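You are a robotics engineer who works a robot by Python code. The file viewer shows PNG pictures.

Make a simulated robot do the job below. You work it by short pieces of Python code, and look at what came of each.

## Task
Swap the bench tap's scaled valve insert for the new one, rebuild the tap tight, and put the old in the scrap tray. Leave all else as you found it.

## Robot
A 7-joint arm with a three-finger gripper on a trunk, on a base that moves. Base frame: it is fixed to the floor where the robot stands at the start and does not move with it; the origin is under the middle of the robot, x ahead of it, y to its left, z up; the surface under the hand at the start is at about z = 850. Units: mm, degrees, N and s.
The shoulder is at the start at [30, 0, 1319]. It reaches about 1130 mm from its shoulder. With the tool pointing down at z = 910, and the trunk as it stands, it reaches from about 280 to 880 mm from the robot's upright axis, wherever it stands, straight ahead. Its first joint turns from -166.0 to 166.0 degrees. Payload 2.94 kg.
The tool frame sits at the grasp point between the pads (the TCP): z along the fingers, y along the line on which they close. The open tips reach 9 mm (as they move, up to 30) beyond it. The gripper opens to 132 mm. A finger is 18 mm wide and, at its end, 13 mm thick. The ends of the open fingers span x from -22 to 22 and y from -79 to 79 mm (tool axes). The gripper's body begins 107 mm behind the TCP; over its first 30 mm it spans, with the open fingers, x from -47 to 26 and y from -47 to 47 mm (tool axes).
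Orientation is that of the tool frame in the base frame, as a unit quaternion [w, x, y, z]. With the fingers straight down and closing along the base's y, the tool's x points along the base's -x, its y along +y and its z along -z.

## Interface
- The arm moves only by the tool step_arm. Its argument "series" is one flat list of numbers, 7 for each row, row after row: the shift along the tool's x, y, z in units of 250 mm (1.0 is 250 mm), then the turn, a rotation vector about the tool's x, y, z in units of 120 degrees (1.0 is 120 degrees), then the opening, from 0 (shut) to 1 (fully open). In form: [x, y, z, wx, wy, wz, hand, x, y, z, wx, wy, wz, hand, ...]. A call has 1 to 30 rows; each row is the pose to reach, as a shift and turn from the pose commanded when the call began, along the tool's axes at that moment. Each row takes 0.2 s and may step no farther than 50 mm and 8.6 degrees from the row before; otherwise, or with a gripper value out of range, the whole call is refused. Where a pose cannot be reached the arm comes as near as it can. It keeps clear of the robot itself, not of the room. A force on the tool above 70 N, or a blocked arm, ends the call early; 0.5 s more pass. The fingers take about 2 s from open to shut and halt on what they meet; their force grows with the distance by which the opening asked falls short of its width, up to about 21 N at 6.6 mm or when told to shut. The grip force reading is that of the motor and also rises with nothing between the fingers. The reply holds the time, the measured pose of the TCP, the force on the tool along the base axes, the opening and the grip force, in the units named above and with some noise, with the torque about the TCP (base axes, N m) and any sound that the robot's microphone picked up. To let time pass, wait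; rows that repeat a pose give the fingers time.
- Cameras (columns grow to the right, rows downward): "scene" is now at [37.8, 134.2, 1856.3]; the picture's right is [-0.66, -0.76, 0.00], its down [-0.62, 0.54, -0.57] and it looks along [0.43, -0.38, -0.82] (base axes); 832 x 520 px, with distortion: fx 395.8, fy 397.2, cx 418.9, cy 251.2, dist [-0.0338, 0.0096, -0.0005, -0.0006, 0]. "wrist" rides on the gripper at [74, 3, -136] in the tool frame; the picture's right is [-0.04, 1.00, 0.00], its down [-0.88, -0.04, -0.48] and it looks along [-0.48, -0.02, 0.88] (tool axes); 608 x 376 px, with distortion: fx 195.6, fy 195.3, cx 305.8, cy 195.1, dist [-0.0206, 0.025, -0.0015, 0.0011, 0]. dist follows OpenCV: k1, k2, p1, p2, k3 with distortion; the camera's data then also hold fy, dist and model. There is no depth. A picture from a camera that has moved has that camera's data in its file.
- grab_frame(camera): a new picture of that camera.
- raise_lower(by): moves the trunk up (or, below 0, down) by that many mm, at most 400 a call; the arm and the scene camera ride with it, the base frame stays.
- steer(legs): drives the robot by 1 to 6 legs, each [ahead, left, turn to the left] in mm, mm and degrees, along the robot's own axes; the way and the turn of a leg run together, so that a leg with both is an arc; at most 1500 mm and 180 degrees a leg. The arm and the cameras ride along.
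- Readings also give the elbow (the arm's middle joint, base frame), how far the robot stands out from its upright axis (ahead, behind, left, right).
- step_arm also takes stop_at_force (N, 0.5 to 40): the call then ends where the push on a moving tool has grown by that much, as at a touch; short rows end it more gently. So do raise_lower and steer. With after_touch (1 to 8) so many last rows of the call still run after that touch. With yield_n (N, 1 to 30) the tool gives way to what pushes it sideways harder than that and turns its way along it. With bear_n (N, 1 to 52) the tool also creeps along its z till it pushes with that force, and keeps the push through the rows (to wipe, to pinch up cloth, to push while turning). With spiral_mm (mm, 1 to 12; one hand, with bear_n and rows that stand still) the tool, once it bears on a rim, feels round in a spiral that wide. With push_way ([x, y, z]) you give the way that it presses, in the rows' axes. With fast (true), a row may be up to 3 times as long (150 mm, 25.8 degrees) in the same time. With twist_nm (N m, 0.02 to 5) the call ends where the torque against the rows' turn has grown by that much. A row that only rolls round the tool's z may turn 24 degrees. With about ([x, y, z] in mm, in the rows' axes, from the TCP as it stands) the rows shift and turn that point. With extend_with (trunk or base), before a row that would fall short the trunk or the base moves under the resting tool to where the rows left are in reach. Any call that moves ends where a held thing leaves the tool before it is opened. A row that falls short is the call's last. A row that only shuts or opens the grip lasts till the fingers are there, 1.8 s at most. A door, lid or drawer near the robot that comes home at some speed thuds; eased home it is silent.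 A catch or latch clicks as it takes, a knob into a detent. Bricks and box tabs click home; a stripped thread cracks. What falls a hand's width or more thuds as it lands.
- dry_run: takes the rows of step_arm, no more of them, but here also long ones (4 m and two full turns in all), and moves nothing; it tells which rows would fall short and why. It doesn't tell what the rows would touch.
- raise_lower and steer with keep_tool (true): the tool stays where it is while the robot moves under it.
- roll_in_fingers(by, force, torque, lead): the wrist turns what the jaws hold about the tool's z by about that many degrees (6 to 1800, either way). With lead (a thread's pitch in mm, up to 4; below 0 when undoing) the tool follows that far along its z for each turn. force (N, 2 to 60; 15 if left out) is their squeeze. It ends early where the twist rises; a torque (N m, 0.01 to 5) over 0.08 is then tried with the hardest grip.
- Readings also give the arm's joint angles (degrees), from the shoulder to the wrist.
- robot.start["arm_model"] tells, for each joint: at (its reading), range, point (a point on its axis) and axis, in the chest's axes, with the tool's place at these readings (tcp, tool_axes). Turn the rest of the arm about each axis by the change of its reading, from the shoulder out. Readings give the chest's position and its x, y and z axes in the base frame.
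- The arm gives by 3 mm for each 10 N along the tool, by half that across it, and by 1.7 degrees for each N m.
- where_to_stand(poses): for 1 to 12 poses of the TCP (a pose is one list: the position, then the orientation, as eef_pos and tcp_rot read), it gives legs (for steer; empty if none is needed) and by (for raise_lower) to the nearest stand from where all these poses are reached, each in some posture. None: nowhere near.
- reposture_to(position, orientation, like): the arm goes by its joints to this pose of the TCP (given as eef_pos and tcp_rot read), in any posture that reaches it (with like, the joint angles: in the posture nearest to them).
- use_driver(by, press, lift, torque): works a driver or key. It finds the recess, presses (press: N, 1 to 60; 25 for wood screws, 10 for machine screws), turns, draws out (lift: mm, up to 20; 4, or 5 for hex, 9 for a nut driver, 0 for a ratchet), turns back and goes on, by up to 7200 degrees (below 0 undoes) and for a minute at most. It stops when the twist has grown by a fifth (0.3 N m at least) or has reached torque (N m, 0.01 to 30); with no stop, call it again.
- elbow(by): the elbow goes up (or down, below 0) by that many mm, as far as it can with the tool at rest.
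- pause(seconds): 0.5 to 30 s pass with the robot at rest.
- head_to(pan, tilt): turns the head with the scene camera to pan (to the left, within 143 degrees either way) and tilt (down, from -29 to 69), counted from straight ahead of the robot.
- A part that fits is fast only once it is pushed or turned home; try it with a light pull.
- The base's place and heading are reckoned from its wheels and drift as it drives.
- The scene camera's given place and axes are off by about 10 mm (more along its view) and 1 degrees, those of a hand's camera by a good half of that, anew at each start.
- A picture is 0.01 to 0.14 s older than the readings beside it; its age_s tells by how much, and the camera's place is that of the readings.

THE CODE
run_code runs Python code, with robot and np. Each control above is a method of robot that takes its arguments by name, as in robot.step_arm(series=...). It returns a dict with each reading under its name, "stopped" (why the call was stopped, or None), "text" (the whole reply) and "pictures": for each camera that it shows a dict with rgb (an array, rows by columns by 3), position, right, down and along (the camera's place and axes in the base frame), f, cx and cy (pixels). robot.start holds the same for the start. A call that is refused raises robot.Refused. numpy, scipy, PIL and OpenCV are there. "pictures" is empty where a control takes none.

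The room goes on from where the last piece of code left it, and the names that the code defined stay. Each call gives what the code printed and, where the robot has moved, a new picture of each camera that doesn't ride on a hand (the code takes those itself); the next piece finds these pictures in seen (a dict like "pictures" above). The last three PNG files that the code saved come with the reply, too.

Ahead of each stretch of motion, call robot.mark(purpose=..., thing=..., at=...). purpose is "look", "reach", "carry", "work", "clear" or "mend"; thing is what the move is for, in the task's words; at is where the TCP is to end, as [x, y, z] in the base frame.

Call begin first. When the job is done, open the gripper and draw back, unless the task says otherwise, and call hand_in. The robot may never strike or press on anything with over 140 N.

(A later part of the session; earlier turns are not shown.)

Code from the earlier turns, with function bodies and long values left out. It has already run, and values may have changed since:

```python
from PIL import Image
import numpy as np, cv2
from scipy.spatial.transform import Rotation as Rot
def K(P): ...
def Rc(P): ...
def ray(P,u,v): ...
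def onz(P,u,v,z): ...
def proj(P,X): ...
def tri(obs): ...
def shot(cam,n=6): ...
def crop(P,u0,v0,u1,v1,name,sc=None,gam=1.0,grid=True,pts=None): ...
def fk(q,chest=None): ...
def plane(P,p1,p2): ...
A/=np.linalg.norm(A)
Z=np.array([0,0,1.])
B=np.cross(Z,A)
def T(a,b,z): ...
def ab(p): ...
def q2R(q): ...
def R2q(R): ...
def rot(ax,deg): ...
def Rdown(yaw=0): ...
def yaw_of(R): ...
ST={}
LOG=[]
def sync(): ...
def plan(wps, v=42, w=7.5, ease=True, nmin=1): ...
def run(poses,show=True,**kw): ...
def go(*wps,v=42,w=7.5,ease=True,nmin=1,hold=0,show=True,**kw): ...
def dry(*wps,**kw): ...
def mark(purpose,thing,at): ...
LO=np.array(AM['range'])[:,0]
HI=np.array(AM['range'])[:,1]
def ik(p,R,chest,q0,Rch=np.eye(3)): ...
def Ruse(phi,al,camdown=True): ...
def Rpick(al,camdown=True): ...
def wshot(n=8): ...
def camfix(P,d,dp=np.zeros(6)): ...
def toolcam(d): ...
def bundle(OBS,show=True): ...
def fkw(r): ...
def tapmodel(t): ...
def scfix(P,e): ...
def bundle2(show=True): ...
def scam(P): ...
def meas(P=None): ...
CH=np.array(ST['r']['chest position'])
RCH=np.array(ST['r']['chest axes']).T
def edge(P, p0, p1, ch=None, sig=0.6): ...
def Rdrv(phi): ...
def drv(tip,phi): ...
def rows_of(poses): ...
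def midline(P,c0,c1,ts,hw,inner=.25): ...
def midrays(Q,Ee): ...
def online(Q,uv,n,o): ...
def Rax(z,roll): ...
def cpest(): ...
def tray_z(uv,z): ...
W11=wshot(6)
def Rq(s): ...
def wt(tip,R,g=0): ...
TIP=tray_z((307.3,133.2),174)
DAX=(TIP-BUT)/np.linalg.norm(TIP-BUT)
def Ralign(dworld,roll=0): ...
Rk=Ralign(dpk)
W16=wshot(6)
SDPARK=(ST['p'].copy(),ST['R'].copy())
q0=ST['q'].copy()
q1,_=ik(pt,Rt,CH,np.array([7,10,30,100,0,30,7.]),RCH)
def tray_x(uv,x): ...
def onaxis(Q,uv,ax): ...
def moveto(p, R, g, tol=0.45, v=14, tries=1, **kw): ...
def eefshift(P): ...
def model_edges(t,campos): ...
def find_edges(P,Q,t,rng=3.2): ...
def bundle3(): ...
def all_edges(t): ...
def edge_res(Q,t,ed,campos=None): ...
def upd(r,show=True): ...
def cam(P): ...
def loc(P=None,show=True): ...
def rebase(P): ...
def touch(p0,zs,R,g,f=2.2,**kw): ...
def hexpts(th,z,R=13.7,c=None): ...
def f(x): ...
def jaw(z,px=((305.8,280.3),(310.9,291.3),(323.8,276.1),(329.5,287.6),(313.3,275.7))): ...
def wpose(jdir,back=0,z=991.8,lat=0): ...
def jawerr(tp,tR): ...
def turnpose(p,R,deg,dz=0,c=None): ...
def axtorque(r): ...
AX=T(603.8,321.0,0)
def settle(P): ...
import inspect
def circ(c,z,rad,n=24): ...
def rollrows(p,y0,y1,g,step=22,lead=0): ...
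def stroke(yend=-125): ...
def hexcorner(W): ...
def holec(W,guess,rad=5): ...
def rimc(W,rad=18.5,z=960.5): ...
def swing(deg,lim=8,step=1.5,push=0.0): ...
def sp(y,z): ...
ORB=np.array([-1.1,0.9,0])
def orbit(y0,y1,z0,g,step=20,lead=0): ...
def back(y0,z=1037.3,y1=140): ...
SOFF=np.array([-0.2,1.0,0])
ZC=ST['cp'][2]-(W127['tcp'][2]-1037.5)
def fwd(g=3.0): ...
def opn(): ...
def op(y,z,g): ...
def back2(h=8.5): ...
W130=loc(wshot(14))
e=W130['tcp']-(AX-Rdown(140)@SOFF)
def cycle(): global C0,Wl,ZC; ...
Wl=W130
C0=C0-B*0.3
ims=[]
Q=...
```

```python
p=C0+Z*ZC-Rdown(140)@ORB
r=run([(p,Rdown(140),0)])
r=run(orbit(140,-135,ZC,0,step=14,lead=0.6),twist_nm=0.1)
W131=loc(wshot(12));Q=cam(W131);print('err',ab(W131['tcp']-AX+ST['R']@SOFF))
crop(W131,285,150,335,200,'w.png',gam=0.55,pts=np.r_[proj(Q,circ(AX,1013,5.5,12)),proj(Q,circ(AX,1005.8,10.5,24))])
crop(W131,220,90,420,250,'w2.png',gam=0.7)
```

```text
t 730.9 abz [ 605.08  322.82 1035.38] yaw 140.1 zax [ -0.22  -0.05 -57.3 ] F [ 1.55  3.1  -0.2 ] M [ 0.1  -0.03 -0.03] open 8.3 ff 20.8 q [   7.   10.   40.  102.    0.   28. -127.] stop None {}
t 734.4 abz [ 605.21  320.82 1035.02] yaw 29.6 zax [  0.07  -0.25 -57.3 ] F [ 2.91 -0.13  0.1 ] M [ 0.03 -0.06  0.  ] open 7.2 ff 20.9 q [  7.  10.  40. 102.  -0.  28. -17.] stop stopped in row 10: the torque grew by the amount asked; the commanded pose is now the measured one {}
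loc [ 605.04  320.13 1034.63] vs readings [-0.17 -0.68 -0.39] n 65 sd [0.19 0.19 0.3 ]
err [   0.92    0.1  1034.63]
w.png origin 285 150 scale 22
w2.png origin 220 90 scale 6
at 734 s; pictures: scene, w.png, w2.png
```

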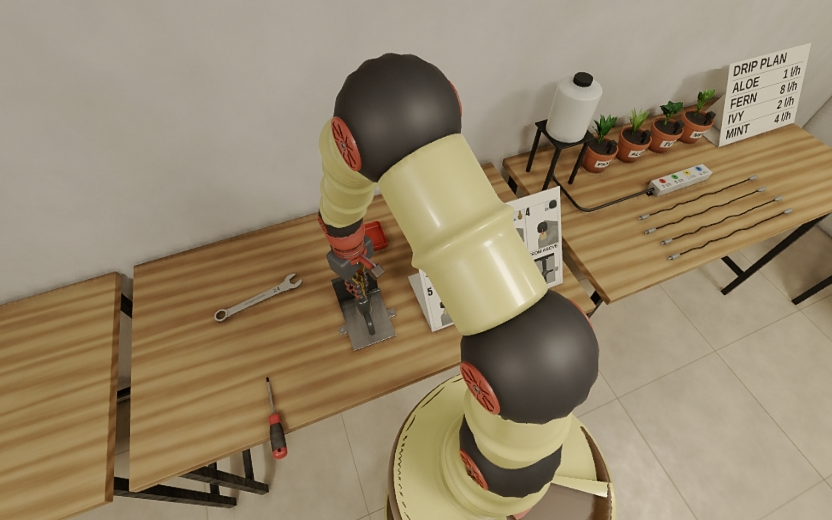

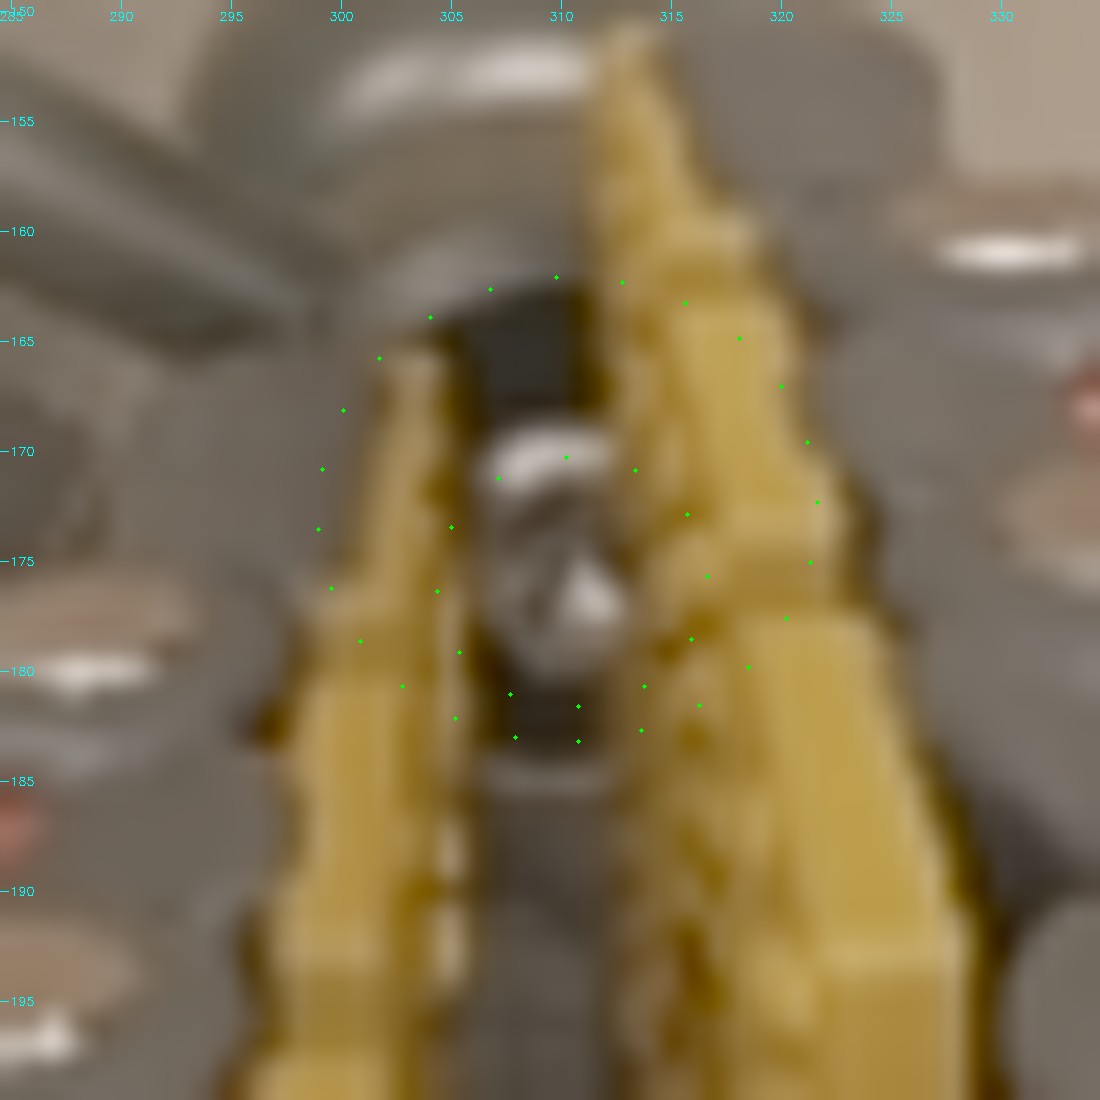

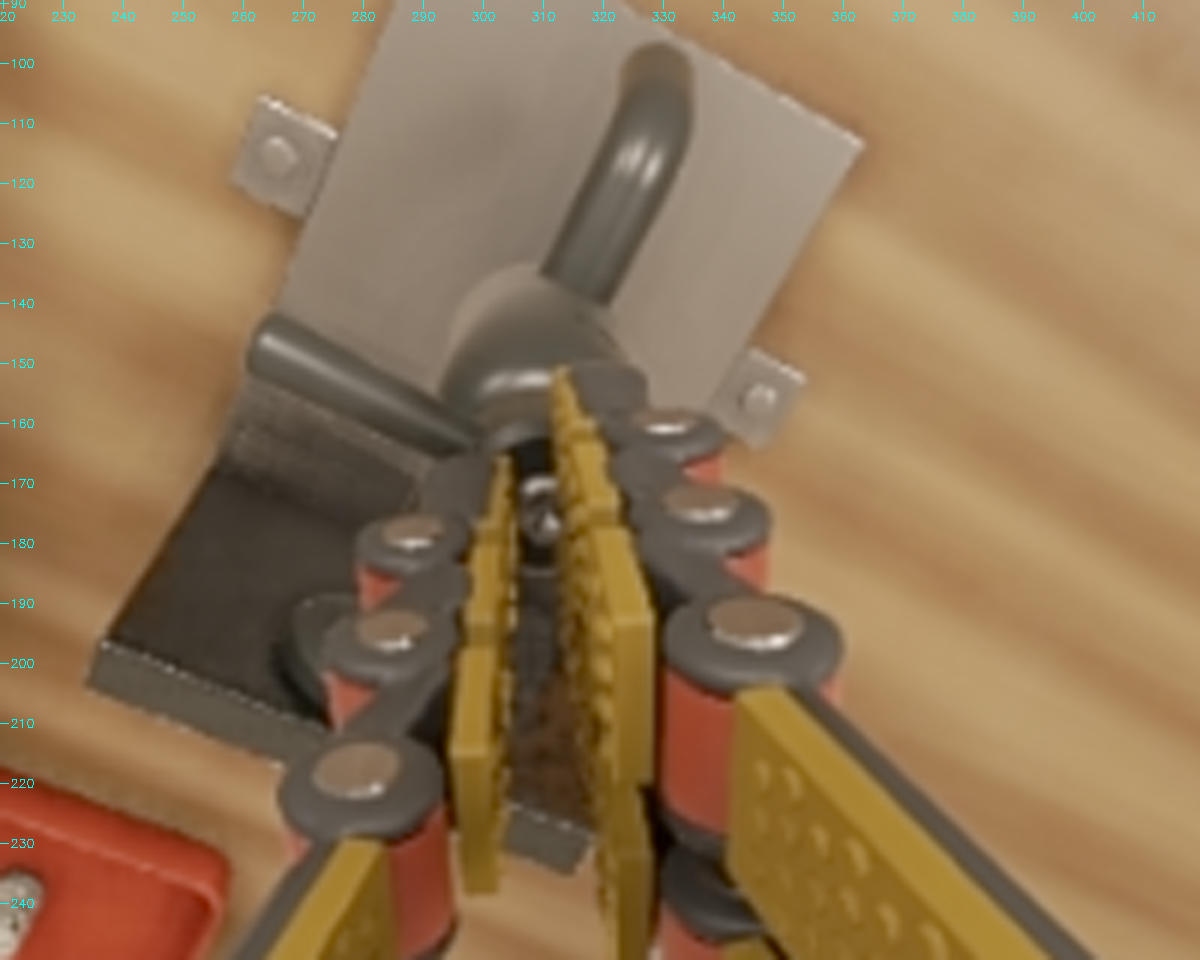

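```python
y0=yaw_of(ST['cR']);C1=ST['cp']+ST['cR']@ORB+A*0.3
def fprobe(deg,step=3):
    y0=yaw_of(ST['cR']);n=int(np.ceil(deg/step))
    ps=[(C1-Rdown(y)@ORB,Rdown(y),0) for y in np.linspace(y0,y0-deg,n+1)[1:]]
    r=run(ps,twist_nm=0.22)
    m=[r['torque'][2]]+[robot.pause(seconds=0.5)['torque'][2] for _ in range(2)]
    print('Mz',m,'mean %.3f'%np.mean(m));return r
r=fprobe(24)
W132=loc(wshot(12));crop(W132,295,160,325,190,'w.png',gam=0.55);crop(W131,295,160,325,190,'w2.png',gam=0.55)
```

```text
t 737.5 abz [ 604.38  319.61 1035.18] yaw 5.8 zax [ -0.18  -0.14 -57.3 ] F [-0.36 -2.57  2.4 ] M [-0.04 -0.05  0.13] open 7.2 ff 20.9 q [  7.  10.  40. 102.   0.  28.   7.] stop None {}
Mz [0.13, 0.04, 0.04] mean 0.070
loc [ 604.5   319.54 1034.73] vs readings [-0.05 -0.5  -0.25] n 55 sd [0.19 0.21 0.38]
w.png origin 295 160 scale 36
w2.png origin 295 160 scale 36
at 738 s; pictures: scene, w.png, w2.png
```

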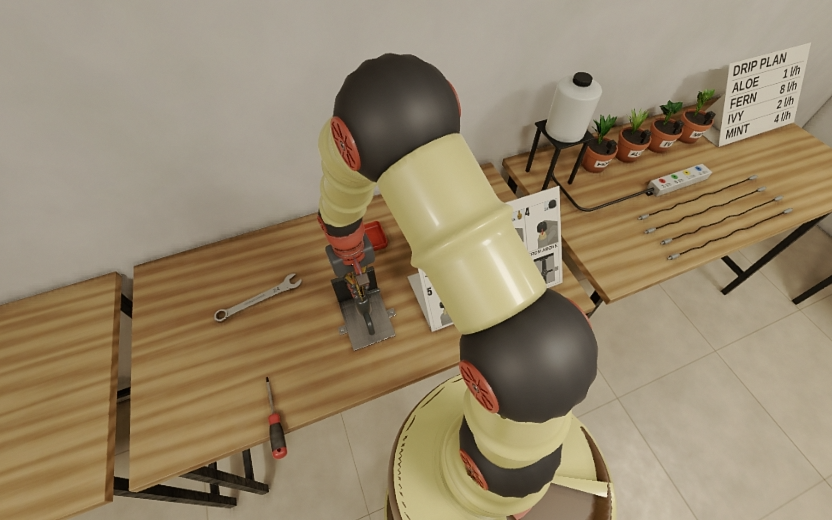

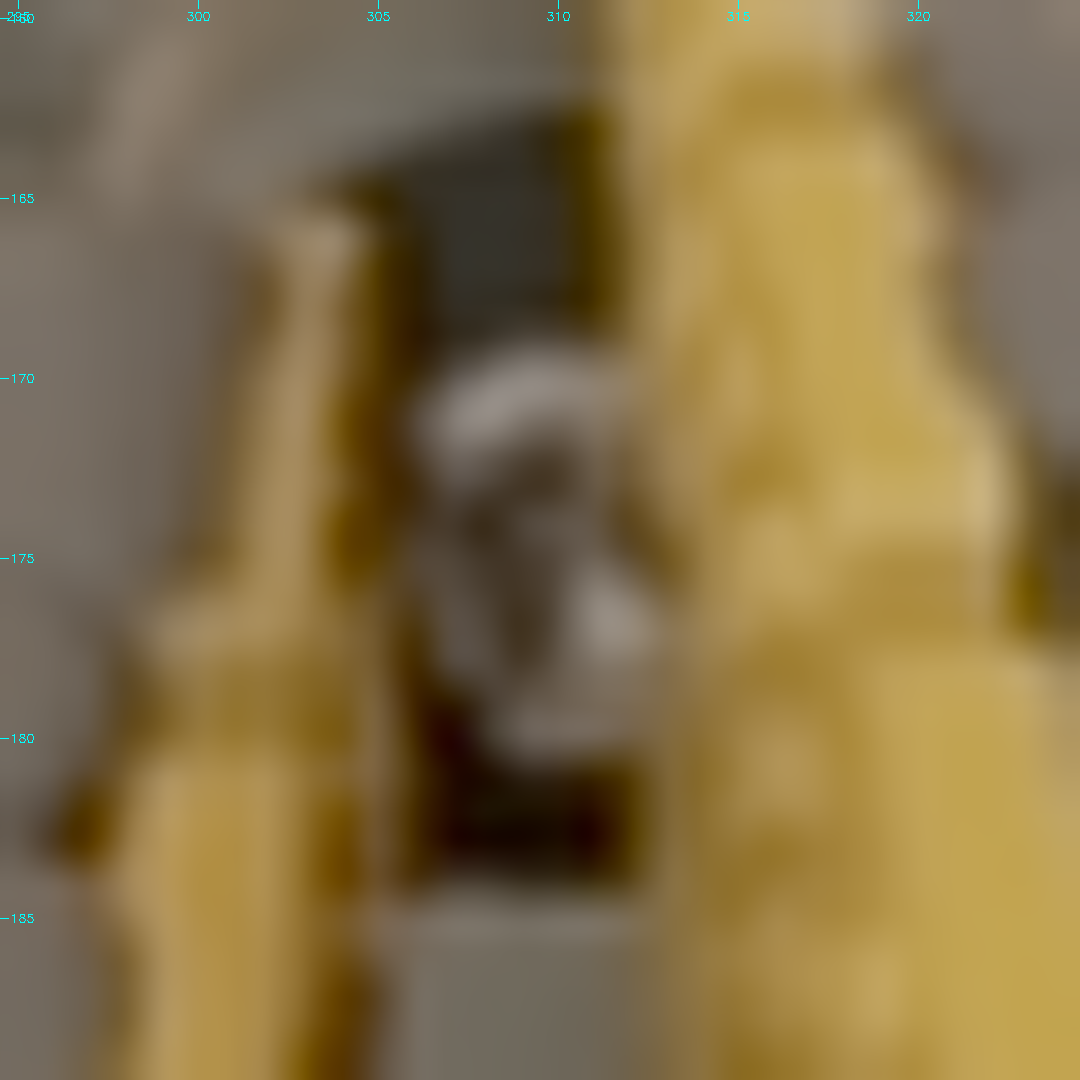

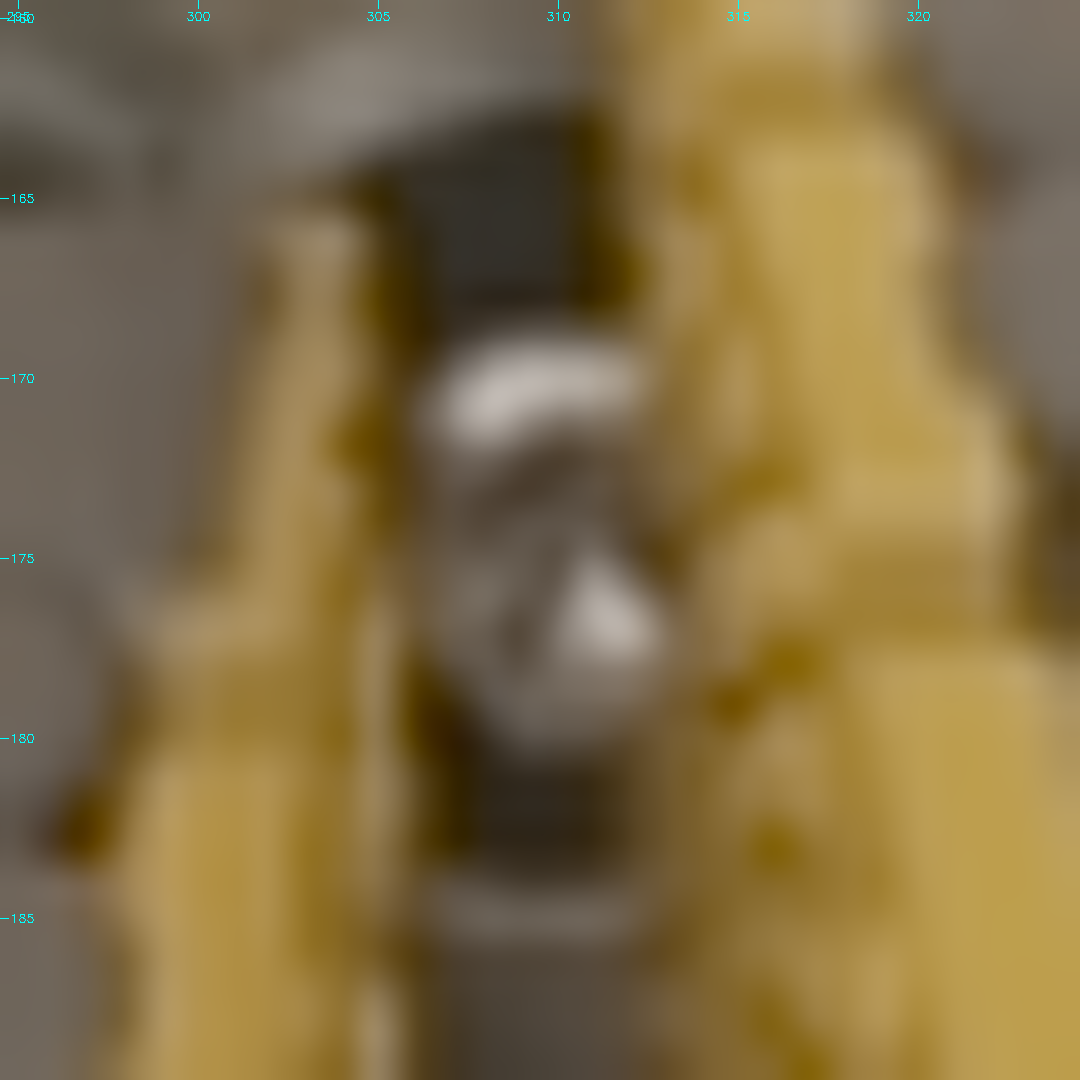

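```python
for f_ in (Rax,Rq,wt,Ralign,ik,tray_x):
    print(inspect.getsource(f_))
print('SDPARK',ab(SDPARK),'\nRk',np.array([ab(Rk[:,i]) for i in range(3)]),'DAX',DAX,'q0',q0,'q1',q1)
for i in range(0,22):
    l=LOG[i];Rm=Rot.from_quat(np.roll(l['tcp_rot'],-1)).as_matrix()
    print(i,l['time_s'],ab(np.array(l['eef_pos'])).round(1),'z',ab(Rm[:,2]).round(2),'x',ab(Rm[:,0]).round(2),l['opening'],np.round(l['joint angles']),(l['stopped'] or '')[:25])
for i in range(0,18):
    W=globals()['W%d'%i];print(i,ab(W['tp']).round(1) if 'tp' in W else None,W.get('open'))
```

```text
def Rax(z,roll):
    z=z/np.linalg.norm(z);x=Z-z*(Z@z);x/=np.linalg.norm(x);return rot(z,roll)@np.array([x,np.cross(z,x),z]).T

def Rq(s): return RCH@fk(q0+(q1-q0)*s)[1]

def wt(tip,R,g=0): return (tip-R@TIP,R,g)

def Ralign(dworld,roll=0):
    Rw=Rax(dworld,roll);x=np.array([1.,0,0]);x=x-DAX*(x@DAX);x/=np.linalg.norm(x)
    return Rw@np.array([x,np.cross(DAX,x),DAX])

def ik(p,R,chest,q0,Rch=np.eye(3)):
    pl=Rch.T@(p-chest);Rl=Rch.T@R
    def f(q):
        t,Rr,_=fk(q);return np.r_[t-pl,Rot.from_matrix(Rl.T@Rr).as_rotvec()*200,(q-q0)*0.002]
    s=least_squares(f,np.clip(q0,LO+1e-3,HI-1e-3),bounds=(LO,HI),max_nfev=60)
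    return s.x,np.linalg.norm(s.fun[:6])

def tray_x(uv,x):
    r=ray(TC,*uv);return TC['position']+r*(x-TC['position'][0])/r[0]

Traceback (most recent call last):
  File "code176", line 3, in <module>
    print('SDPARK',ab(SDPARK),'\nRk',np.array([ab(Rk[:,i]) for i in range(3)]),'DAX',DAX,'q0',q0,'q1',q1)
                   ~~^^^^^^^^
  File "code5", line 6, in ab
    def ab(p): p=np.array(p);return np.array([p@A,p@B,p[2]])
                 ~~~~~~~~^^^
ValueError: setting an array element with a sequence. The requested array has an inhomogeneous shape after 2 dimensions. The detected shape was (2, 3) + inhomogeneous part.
at 738 s; pictures: none, as the robot has not moved
```

```python
print(SDPARK);print('Rk',np.array([ab(Rk[:,i]) for i in range(3)]),'DAX',DAX,'TIP',TIP,'q0',q0,'q1',q1)
for i in range(0,22):
    l=LOG[i];Rm=Rot.from_quat(np.roll(l['tcp_rot'],-1)).as_matrix()
    print(i,l['time_s'],ab(np.array(l['eef_pos'])).round(1),'z',ab(Rm[:,2]).round(2),'x',ab(Rm[:,0]).round(2),l['opening'],np.round(l['joint angles']),(l['stopped'] or '')[:25])
for i in range(0,18):
    W=globals()['W%d'%i];print(i,ab(W['tp']).round(1) if 'tp' in W else None,W.get('open'))
ims=[]
for i in (8,10,11,13,15,16):
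    W=globals()['W%d'%i];crop(W,200,60,420,300,'t.png',sc=2,gam=0.7);ims.append(np.array(Image.open('t.png')))
Image.fromarray(np.vstack([np.hstack(ims[:3]),np.hstack(ims[3:])])).save('t.png')
```

```text
(array([557.5 , 449.03, 869.14]), array([[ 0.1 , -0.33,  0.94],
       [-0.04, -0.94, -0.33],
       [ 0.99, -0.01, -0.11]]))
Rk [[ 0.12 -0.    0.99]
 [ 0.   -1.   -0.  ]
 [ 0.99  0.   -0.12]] DAX [0.05 0.   1.  ] TIP [  7.38   1.17 174.  ] q0 [-76.2  58.1  52.9  74.2 -85.4  83.    5.9] q1 [  6.91  11.04  34.21 105.43   0.29  29.29  12.29]
0 0.0 [ 515.8 -142.6 1113.4] z [-0. -0. -1.] x [-0.94 -0.34  0.  ] 131.9 [ 37.  12.  28. 103.   0.  38. -37.] 
1 2.7 [ 478.4  105.6 1112.6] z [ 0.01 -0.   -1.  ] x [-0.98 -0.18 -0.01] 131.9 [  8.   5.  30. 110.   0.  34.   2.] 
2 5.3 [ 595.9  311.8 1113.2] z [ 0.  0. -1.] x [-0.99 -0.17 -0.  ] 131.9 [  8.   5.  30. 110.   0.  34.   2.] 
3 7.5 [ 594.6  323.7 1044.2] z [-0.  0. -1.] x [-0.71 -0.71  0.  ] 114.5 [  6.  11.  34. 107.   0.  27. -32.] 
4 10.0 [579.2 383.9 989.7] z [ 0.  0. -1.] x [-0.08 -1.   -0.  ] 85.1 [ -2.  17.  37. 105.   0.  21. -65.] 
5 18.7 [483.5 624.4 930.9] z [ 0.   -0.17 -0.98] x [-0.    0.98 -0.17] 57.8 [-34.  31.  39.  84. -11.  34. 153.] 
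6 20.0 [483.7 612.6 888.5] z [-0.01 -0.18 -0.98] x [-0.    0.98 -0.18] 45.8 [-33.  34.  41.  82. -12.  31. 153.] 
7 21.6 [484.9 611.6 884.4] z [-0.   -0.18 -0.98] x [-0.    0.98 -0.18] 45.8 [-33.  35.  41.  82. -12.  31. 153.] stopped in row 6: the for
8 22.8 [484.  610.6 884.3] z [-0.01 -0.18 -0.98] x [ 0.    0.98 -0.18] 33.4 [-33.  35.  41.  82. -12.  31. 153.] 
9 25.2 [ 509.7  601.2 1015. ] z [-0.03 -0.41 -0.91] x [-0.71  0.65 -0.27] 0.0 [-34.  31.  31.  81. -15.  57. 108.] stopped in row 10: the he
10 31.9 [295.1 577.3 858.1] z [ 0.84 -0.55  0.02] x [-0.01  0.01  1.  ] 49.6 [-79.  78.  28.  68. -49.  95.  -4.] 
11 33.9 [361.7 531.4 861.9] z [ 0.85 -0.53  0.03] x [-0.12 -0.14  0.98] 45.2 [-72.  74.  33.  73. -56.  91.  11.] 
12 35.3 [362.3 533.8 864.1] z [ 0.85 -0.53  0.03] x [-0.12 -0.13  0.98] 31.6 [-72.  74.  33.  73. -56.  91.  11.] 
13 37.2 [362.6 534.  869.2] z [ 0.85 -0.53  0.03] x [-0.12 -0.13  0.98] 31.6 [-72.  74.  33.  74. -57.  91.  11.] 
14 44.1 [ 602.4  317.  1191.5] z [-0. -0. -1.] x [-1.   -0.01  0.  ] 31.6 [  7.   1.  26. 108.   0.  46.  12.] 
15 45.3 [ 600.6  316.7 1191. ] z [-0. -0. -1.] x [-1.   -0.01  0.  ] 31.6 [  7.   0.  26. 108.   0.  46.  12.] 
16 111.3 [ 600.3  318.4 1189.5] z [ 0.02  0.01 -1.  ] x [ 0.9  -0.44  0.01] 31.6 [   7.   -2.   29.  107.    1.   44. -142.] 
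17 165.7 [ 602.9  320.9 1193.6] z [-0.    0.02 -1.  ] x [ 0.81 -0.58 -0.01] 31.6 [   7.   -2.   30.  105.    2.   46. -133.] 
18 170.7 [370.4 610.4 881.1] z [ 0.99  0.01 -0.12] x [0.12 0.01 0.99] 31.6 [-77.  56.  53.  76. -85.  83.   5.] 
19 173.0 [373.9 610.3 869.9] z [ 0.99  0.01 -0.12] x [ 0.12 -0.    0.99] 31.6 [-76.  58.  53.  74. -86.  83.   6.] stopped in row 9: the for
20 174.2 [374.5 609.8 869.1] z [ 0.99  0.01 -0.11] x [ 0.11 -0.01  0.99] 46.7 [-76.  58.  53.  74. -85.  83.   6.] 
21 180.5 [ 602.3  319.5 1059.8] z [ 0.  0. -1.] x [-1.    0.01 -0.  ] 24.2 [ 7.  3. 46. 98.  0. 32. 12.] 
0 [ 515.8 -142.6 1113.4] None
1 [ 595.9  311.8 1113.2] None
2 [ 594.6  323.7 1044.2] 114.5
3 [579.2 383.9 989.7] 85.1
4 [482.4 626.1 930.1] 57.8
5 [483.2 612.3 884.4] 33.4
6 [ 508.5  600.5 1016.6] 0.0
7 [ 508.5  600.5 1016.6] 0.0
8 [293.3 577.6 857.9] 49.6
9 [361.7 532.2 861.9] 45.2
10 [362.1 534.4 863.6] 31.6
11 [362.2 535.1 869. ] 31.6
12 [ 602.3  318.  1191.2] 31.6
13 [ 598.7  321.4 1190.2] 31.6
14 [ 601.8  321.3 1194. ] 31.6
15 [372.7 610.2 870.2] 31.6
16 [373.7 610.6 869.1] 46.7
17 [ 601.3  320.5 1060. ] 24.2
t.png origin 200 60 scale 2
t.png origin 200 60 scale 2
t.png origin 200 60 scale 2
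t.png origin 200 60 scale 2
t.png origin 200 60 scale 2
t.png origin 200 60 scale 2
at 738 s; pictures: t.png
```

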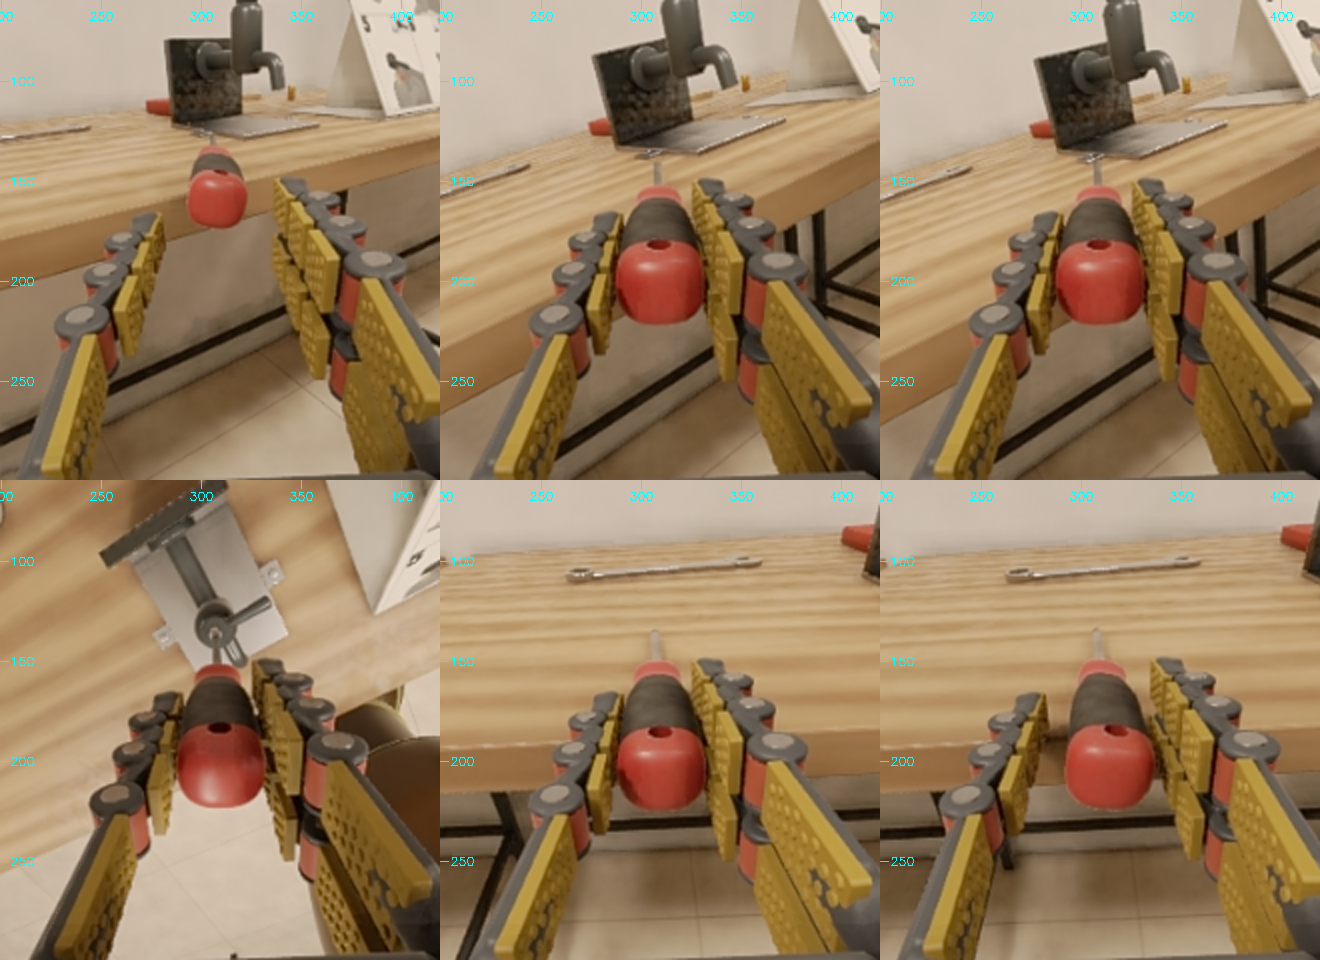

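```python
crop(W16,280,120,350,230,'a.png',gam=0.7)
crop(W11,280,120,350,230,'b.png',gam=0.7)
S=shot('scene',12);crop(S,245,365,305,470,'s.png',gam=0.8)
print(LO,HI,CH,RCH)
```

```text
a.png origin 280 120 scale 10
b.png origin 280 120 scale 10
s.png origin 245 365 scale 10
[-164.  -84.  -26.    2. -164. -115. -172.] [164. 118.  95. 147. 164. 115. 172.] [ 185.4  156.1 1317.3] [[ 1.  0.  0.]
 [-0.  1.  0.]
 [-0. -0.  1.]]
at 738 s; pictures: a.png, b.png, s.png
```

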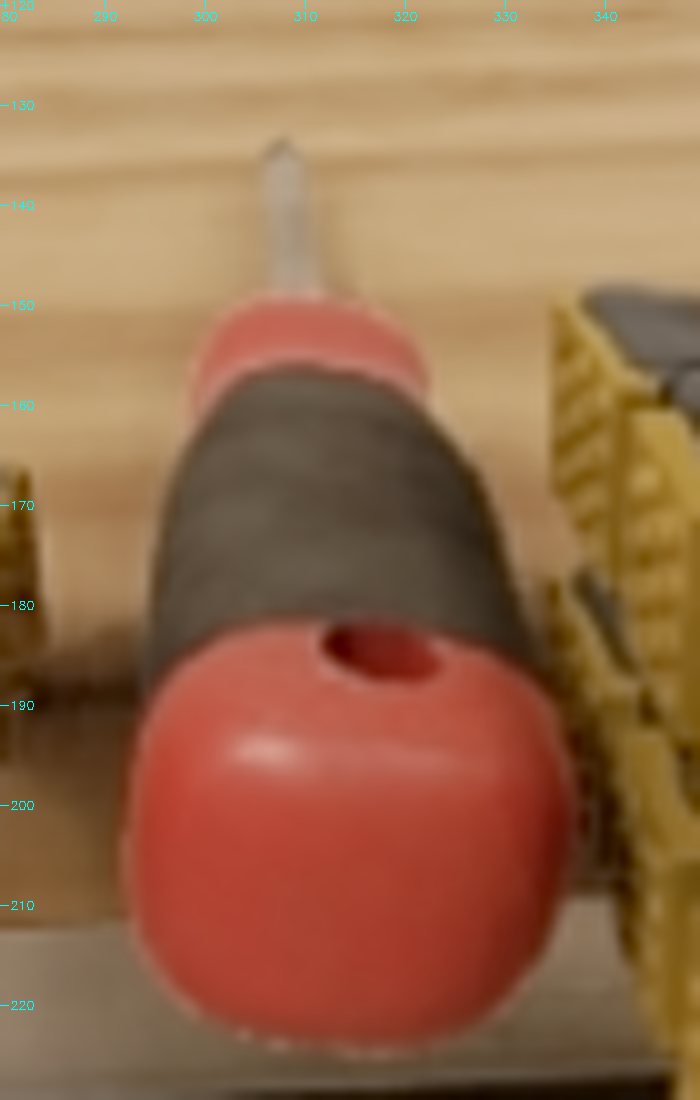

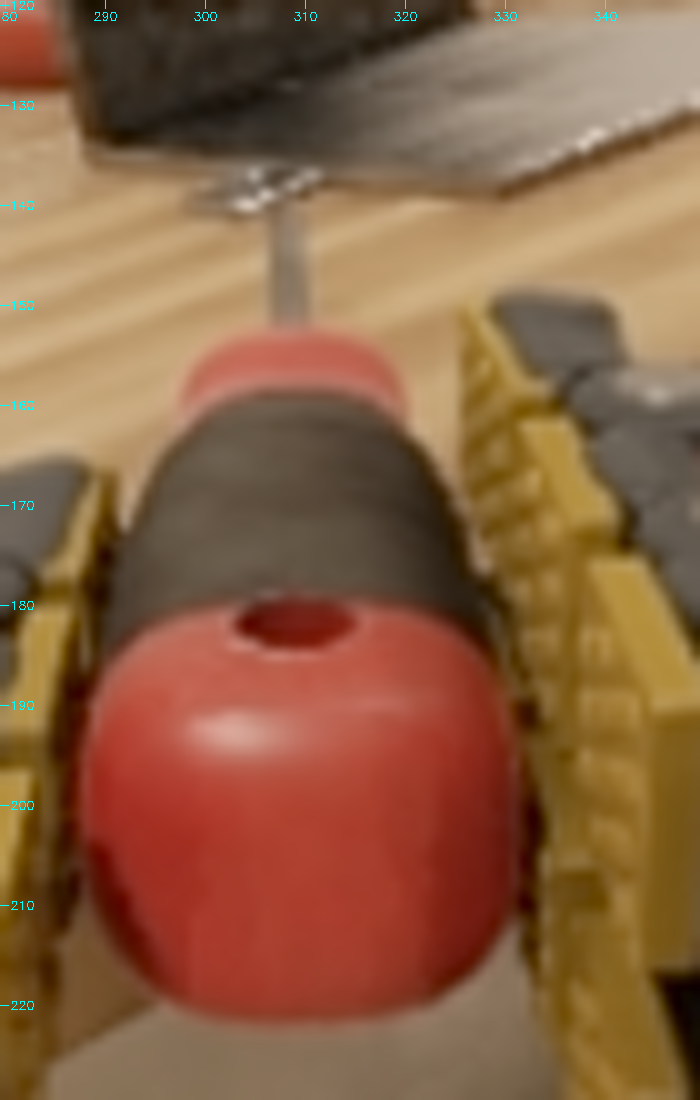

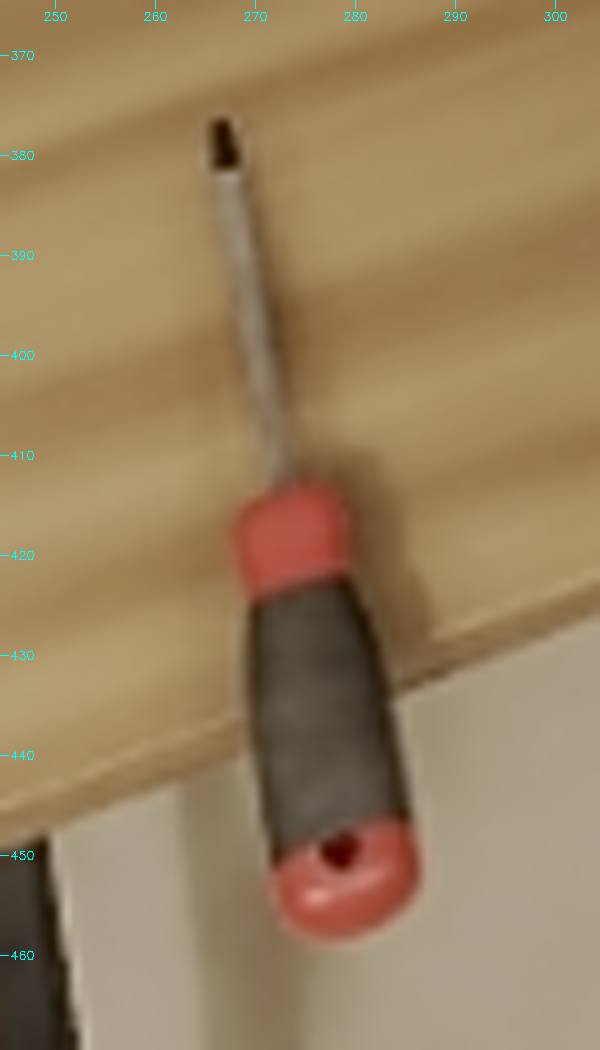

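```python
bt=tray_z((314.3,203.5),-30);tp_=tray_z((307.7,133.7),174);print(bt,tp_,'W11',tray_z((309.3,201.5),-30),tray_z((308,137.5),174))
p16=meas(W16)[0]+eefshift(W16);R16=meas(W16)[1]
Bw=p16+R16@bt;Tw=p16+R16@tp_;print('butt',ab(Bw),'tip',ab(Tw))
Qs=scam(S);print('scene tip',ab(onz(Qs,266.7,376.5,853)),'butt',ab(onz(Qs,279,453.5,868)))
dz=(Tw-Bw)/np.linalg.norm(Tw-Bw);Rg=Rax(dz,8);pg=Tw-dz*176.5;print(ab(pg),ab(dz))
lowf=[ab(pg+Rg@np.array([x,y,30.])) for x,y in ((-22,16),(-22,29),(-9,-16),(-9,-29))];print(np.round(lowf,1))
ppre=pg-dz*12+Z*42
qa=ST['q'].copy();qb,res=ik(ppre,Rg,CH,np.array(q0,float),RCH);print(qb,res)
for s in np.linspace(0,1,11):
    t_,R_,pts=fk(qa+(qb-qa)*s);print(round(s,1),ab(CH+RCH@t_).round(0),ab(RCH@R_[:,2]).round(2),ab(RCH@R_[:,0]).round(2),'wrist',ab(CH+RCH@pts[5]).round(0))
```

```text
[  3.25   2.38 -30.  ] [  6.8    2.18 174.  ] W11 [  4.95  -0.83 -30.  ] [  0.94   2.39 174.  ]
butt [344.64 607.59 875.71] tip [547.74 609.08 856.26]
scene tip [548.31 611.11 853.  ] butt [351.13 609.1  868.  ]
[372.05 607.79 873.08] [ 1.    0.01 -0.1 ]
[[399.7 595.2 846.3]
 [399.6 582.3 844.5]
 [401.1 625.1 863.6]
 [401.2 638.  865.4]]
[-78.19  51.38  54.31  78.42 -83.21  84.02  12.25] 1.4587670540745663e-05
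0.0 [ 601.  320. 1037.] [-0. -0. -1.] [-1.  -0.1  0. ] wrist [ 601.  321. 1305.]
0.1 [ 557.  355. 1006.] [-0.11 -0.13 -0.99] [-0.93 -0.35  0.15] wrist [ 587.  389. 1270.]
0.2 [518. 375. 981.] [-0.15 -0.3  -0.94] [-0.78 -0.55  0.3 ] wrist [ 559.  454. 1233.]
0.3 [489. 386. 962.] [-0.12 -0.47 -0.87] [-0.59 -0.67  0.44] wrist [ 520.  513. 1196.]
0.4 [469. 396. 949.] [-0.01 -0.62 -0.78] [-0.39 -0.72  0.58] wrist [ 471.  563. 1159.]
0.5 [458. 410. 941.] [ 0.17 -0.72 -0.67] [-0.19 -0.69  0.69] wrist [ 413.  602. 1121.]
0.6 [452. 432. 935.] [ 0.39 -0.74 -0.55] [-0.03 -0.61  0.79] wrist [ 349.  629. 1084.]
0.7 [445. 465. 931.] [ 0.61 -0.67 -0.43] [ 0.08 -0.49  0.87] wrist [ 282.  643. 1047.]
0.8 [431. 508. 928.] [ 0.8  -0.51 -0.31] [ 0.13 -0.35  0.93] wrist [ 215.  644. 1011.]
0.9 [404. 557. 923.] [ 0.94 -0.27 -0.2 ] [ 0.13 -0.23  0.96] wrist [152. 631. 976.]
1.0 [360. 608. 916.] [ 1.    0.01 -0.1 ] [ 0.1  -0.14  0.99] wrist [ 93. 606. 942.]
at 738 s; pictures: none, as the robot has not moved
```

```python
dz=T(np.cos(np.radians(4.2)),0.007,-np.sin(np.radians(4.2)));dz/=np.linalg.norm(dz);Rg=Rax(dz,8);pg=T(372,607.8,868.3)
ppre=pg-dz*12+Z*40
qb,res=ik(ppre,Rg,CH,np.array(q0,float),RCH)
def Rs(s): return RCH@fk(qa+(qb-qa)*s)[1]
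p=ST['cp'].copy();R0=ST['cR'].copy()
mark('clear','lever screw',p+Z*30)
r=run([(p+Z*.6,R0,24)])
W133=loc(wshot(12));Q=cam(W133)
crop(W133,285,150,335,200,'w.png',gam=0.55,pts=np.r_[proj(Q,circ(AX,1013,5.5,12)),proj(Q,circ(AX,1005.8,10.5,24))])
wp=[(p+Z*22,R0,28),(T(565,385,1075),Rs(.2),40),(T(485,485,1030),Rs(.5),50),(T(400,580,955),Rs(.8),50),(ppre,Rg,50)]
print(len(plan(wp)));dry(*wp)
```

```text
t 739.4 abz [ 604.52  319.75 1036.42] yaw 5.5 zax [ -0.14   0.24 -57.3 ] F [-0.53  0.87  0.4 ] M [-0.01  0.02  0.03] open 24.3 ff 0.2 q [  7.  10.  40. 102.   1.  28.   6.] stop None {}
loc [ 604.69  321.05 1035.13] vs readings [ 0.17  1.3  -1.29] n 62 sd [0.2  0.22 0.34]
w.png origin 285 150 scale 22
27
27 every row is in reach
at 739 s; pictures: scene, w.png
```

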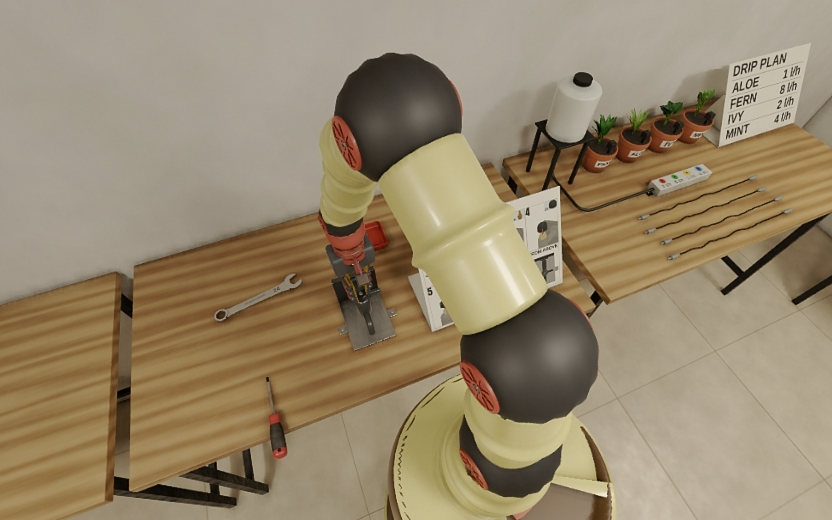

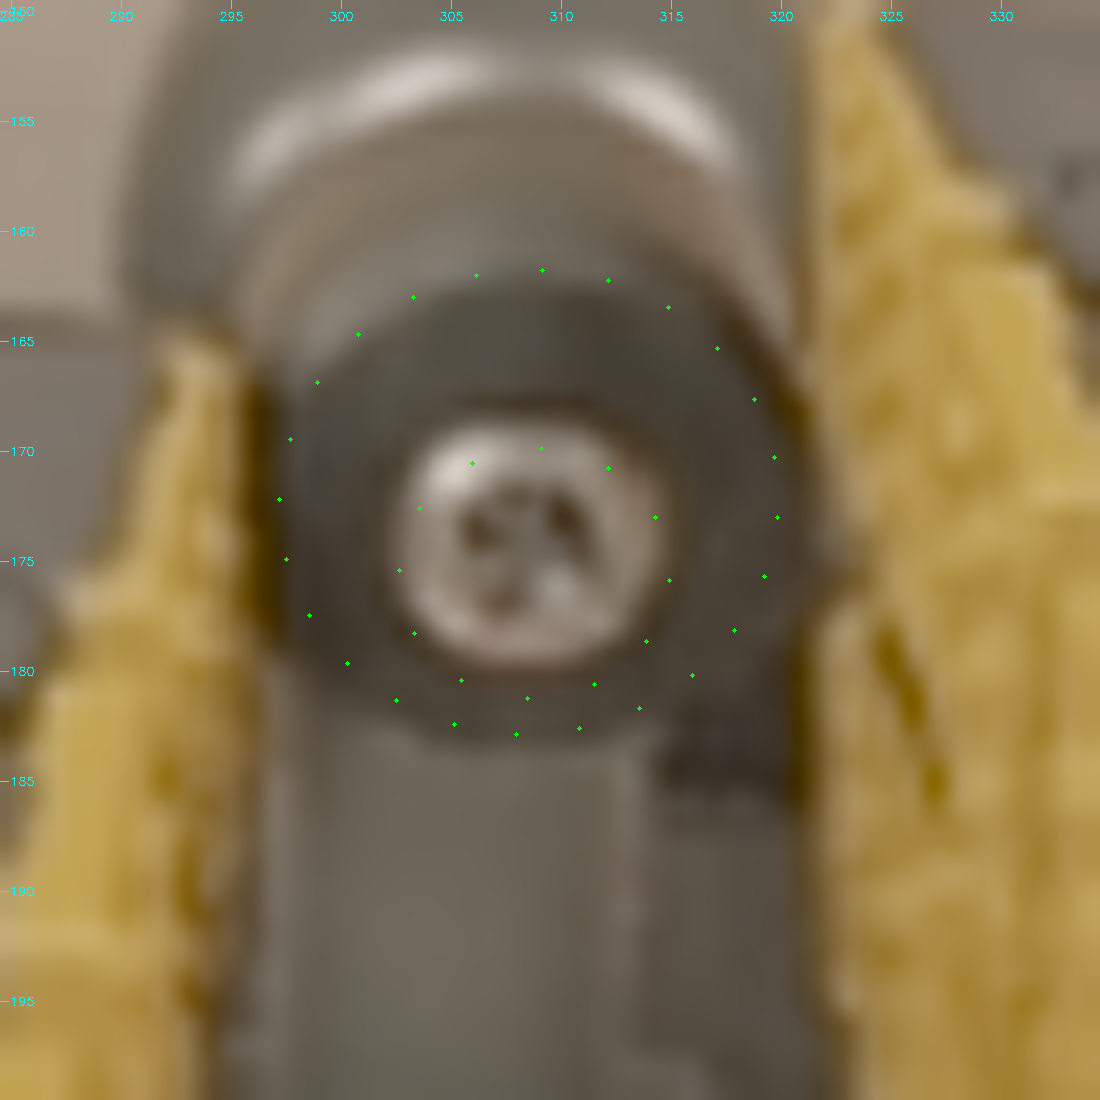

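```python
mark('reach','screwdriver',pg)
r=go(*wp)
W134=wshot(12);Q=cam(W134)
crop(W134,260,90,370,220,'w.png',gam=0.7,pts=proj(Q,[pg+dz*176,pg-dz*30,pg+dz*60]))
print(ab(ST['R'][:,2]),ab(ST['R'][:,0]),ab(ST['p']-ppre))
```

```text
t 745.7 abz [359.93 608.2  909.68] yaw 179.9 zax [57.13  0.47 -4.39] F [-0.25 -0.2  -0.7 ] M [-0.02  0.05  0.02] open 50.4 ff 0.1 q [-78.  56.  48.  83. -83.  85.  15.] stop None {}
w.png origin 260 90 scale 8
[ 1.    0.01 -0.08] [ 0.08 -0.14  0.99] [-0.1   0.48  0.5 ]
at 746 s; pictures: scene, w.png
```

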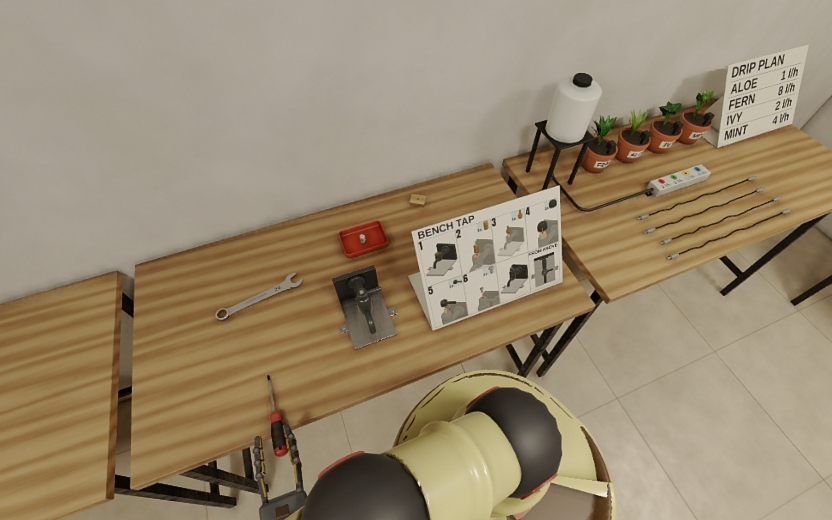

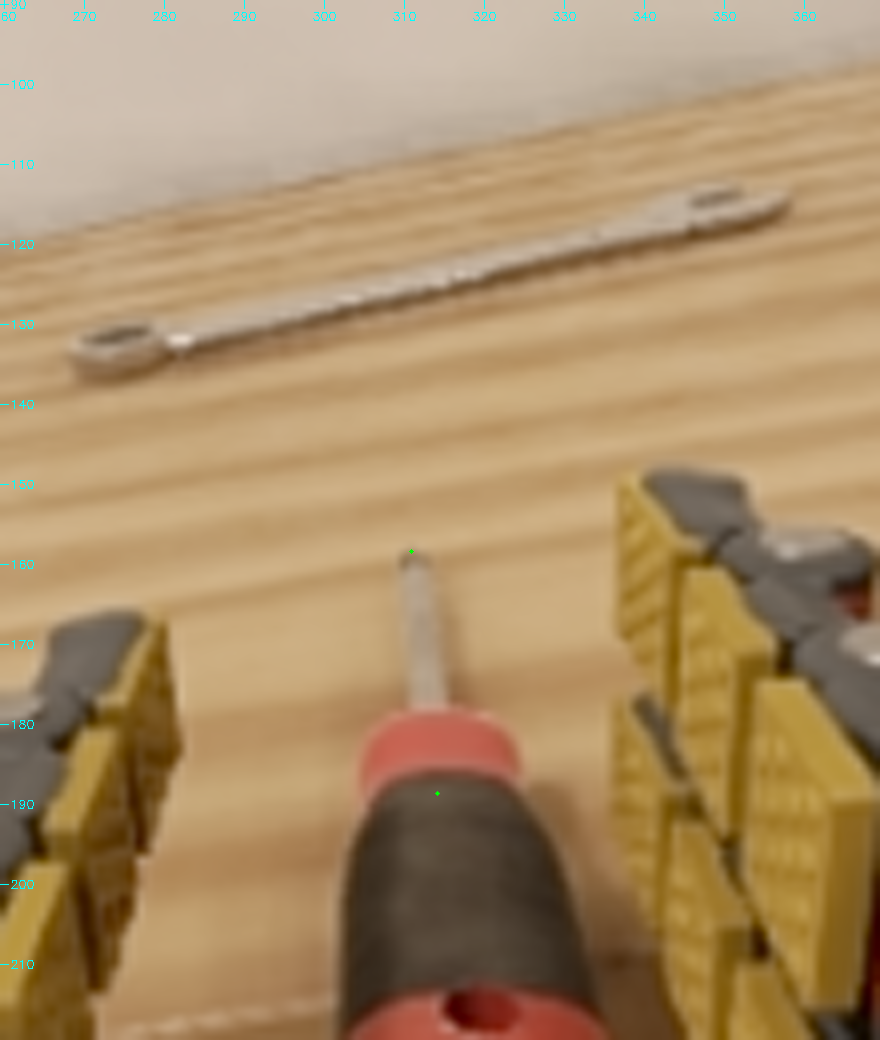

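```python
r=go((pg-dz*9+Z*12,Rg,48),(pg-dz*4.5+Z*0.3,Rg,45),(pg-dz*1.0,Rg,44),v=12)
W135=wshot(12);Q=cam(W135)
crop(W135,275,120,350,230,'w.png',gam=0.7,pts=proj(Q,[pg+dz*176,pg-dz*26]))
print(ab(ST['p']-pg))
```

```text
t 747.4 abz [369.55 606.73 869.67] yaw 179.7 zax [57.15  0.26 -4.15] F [-0.25 -0.2   0.5 ] M [ 0.    0.   -0.02] open 44.5 ff 0.1 q [-77.  62.  47.  77. -85.  85.  15.] stop None {}
w.png origin 275 120 scale 10
[-2.45 -1.07  1.37]
at 747 s; pictures: scene, w.png
```

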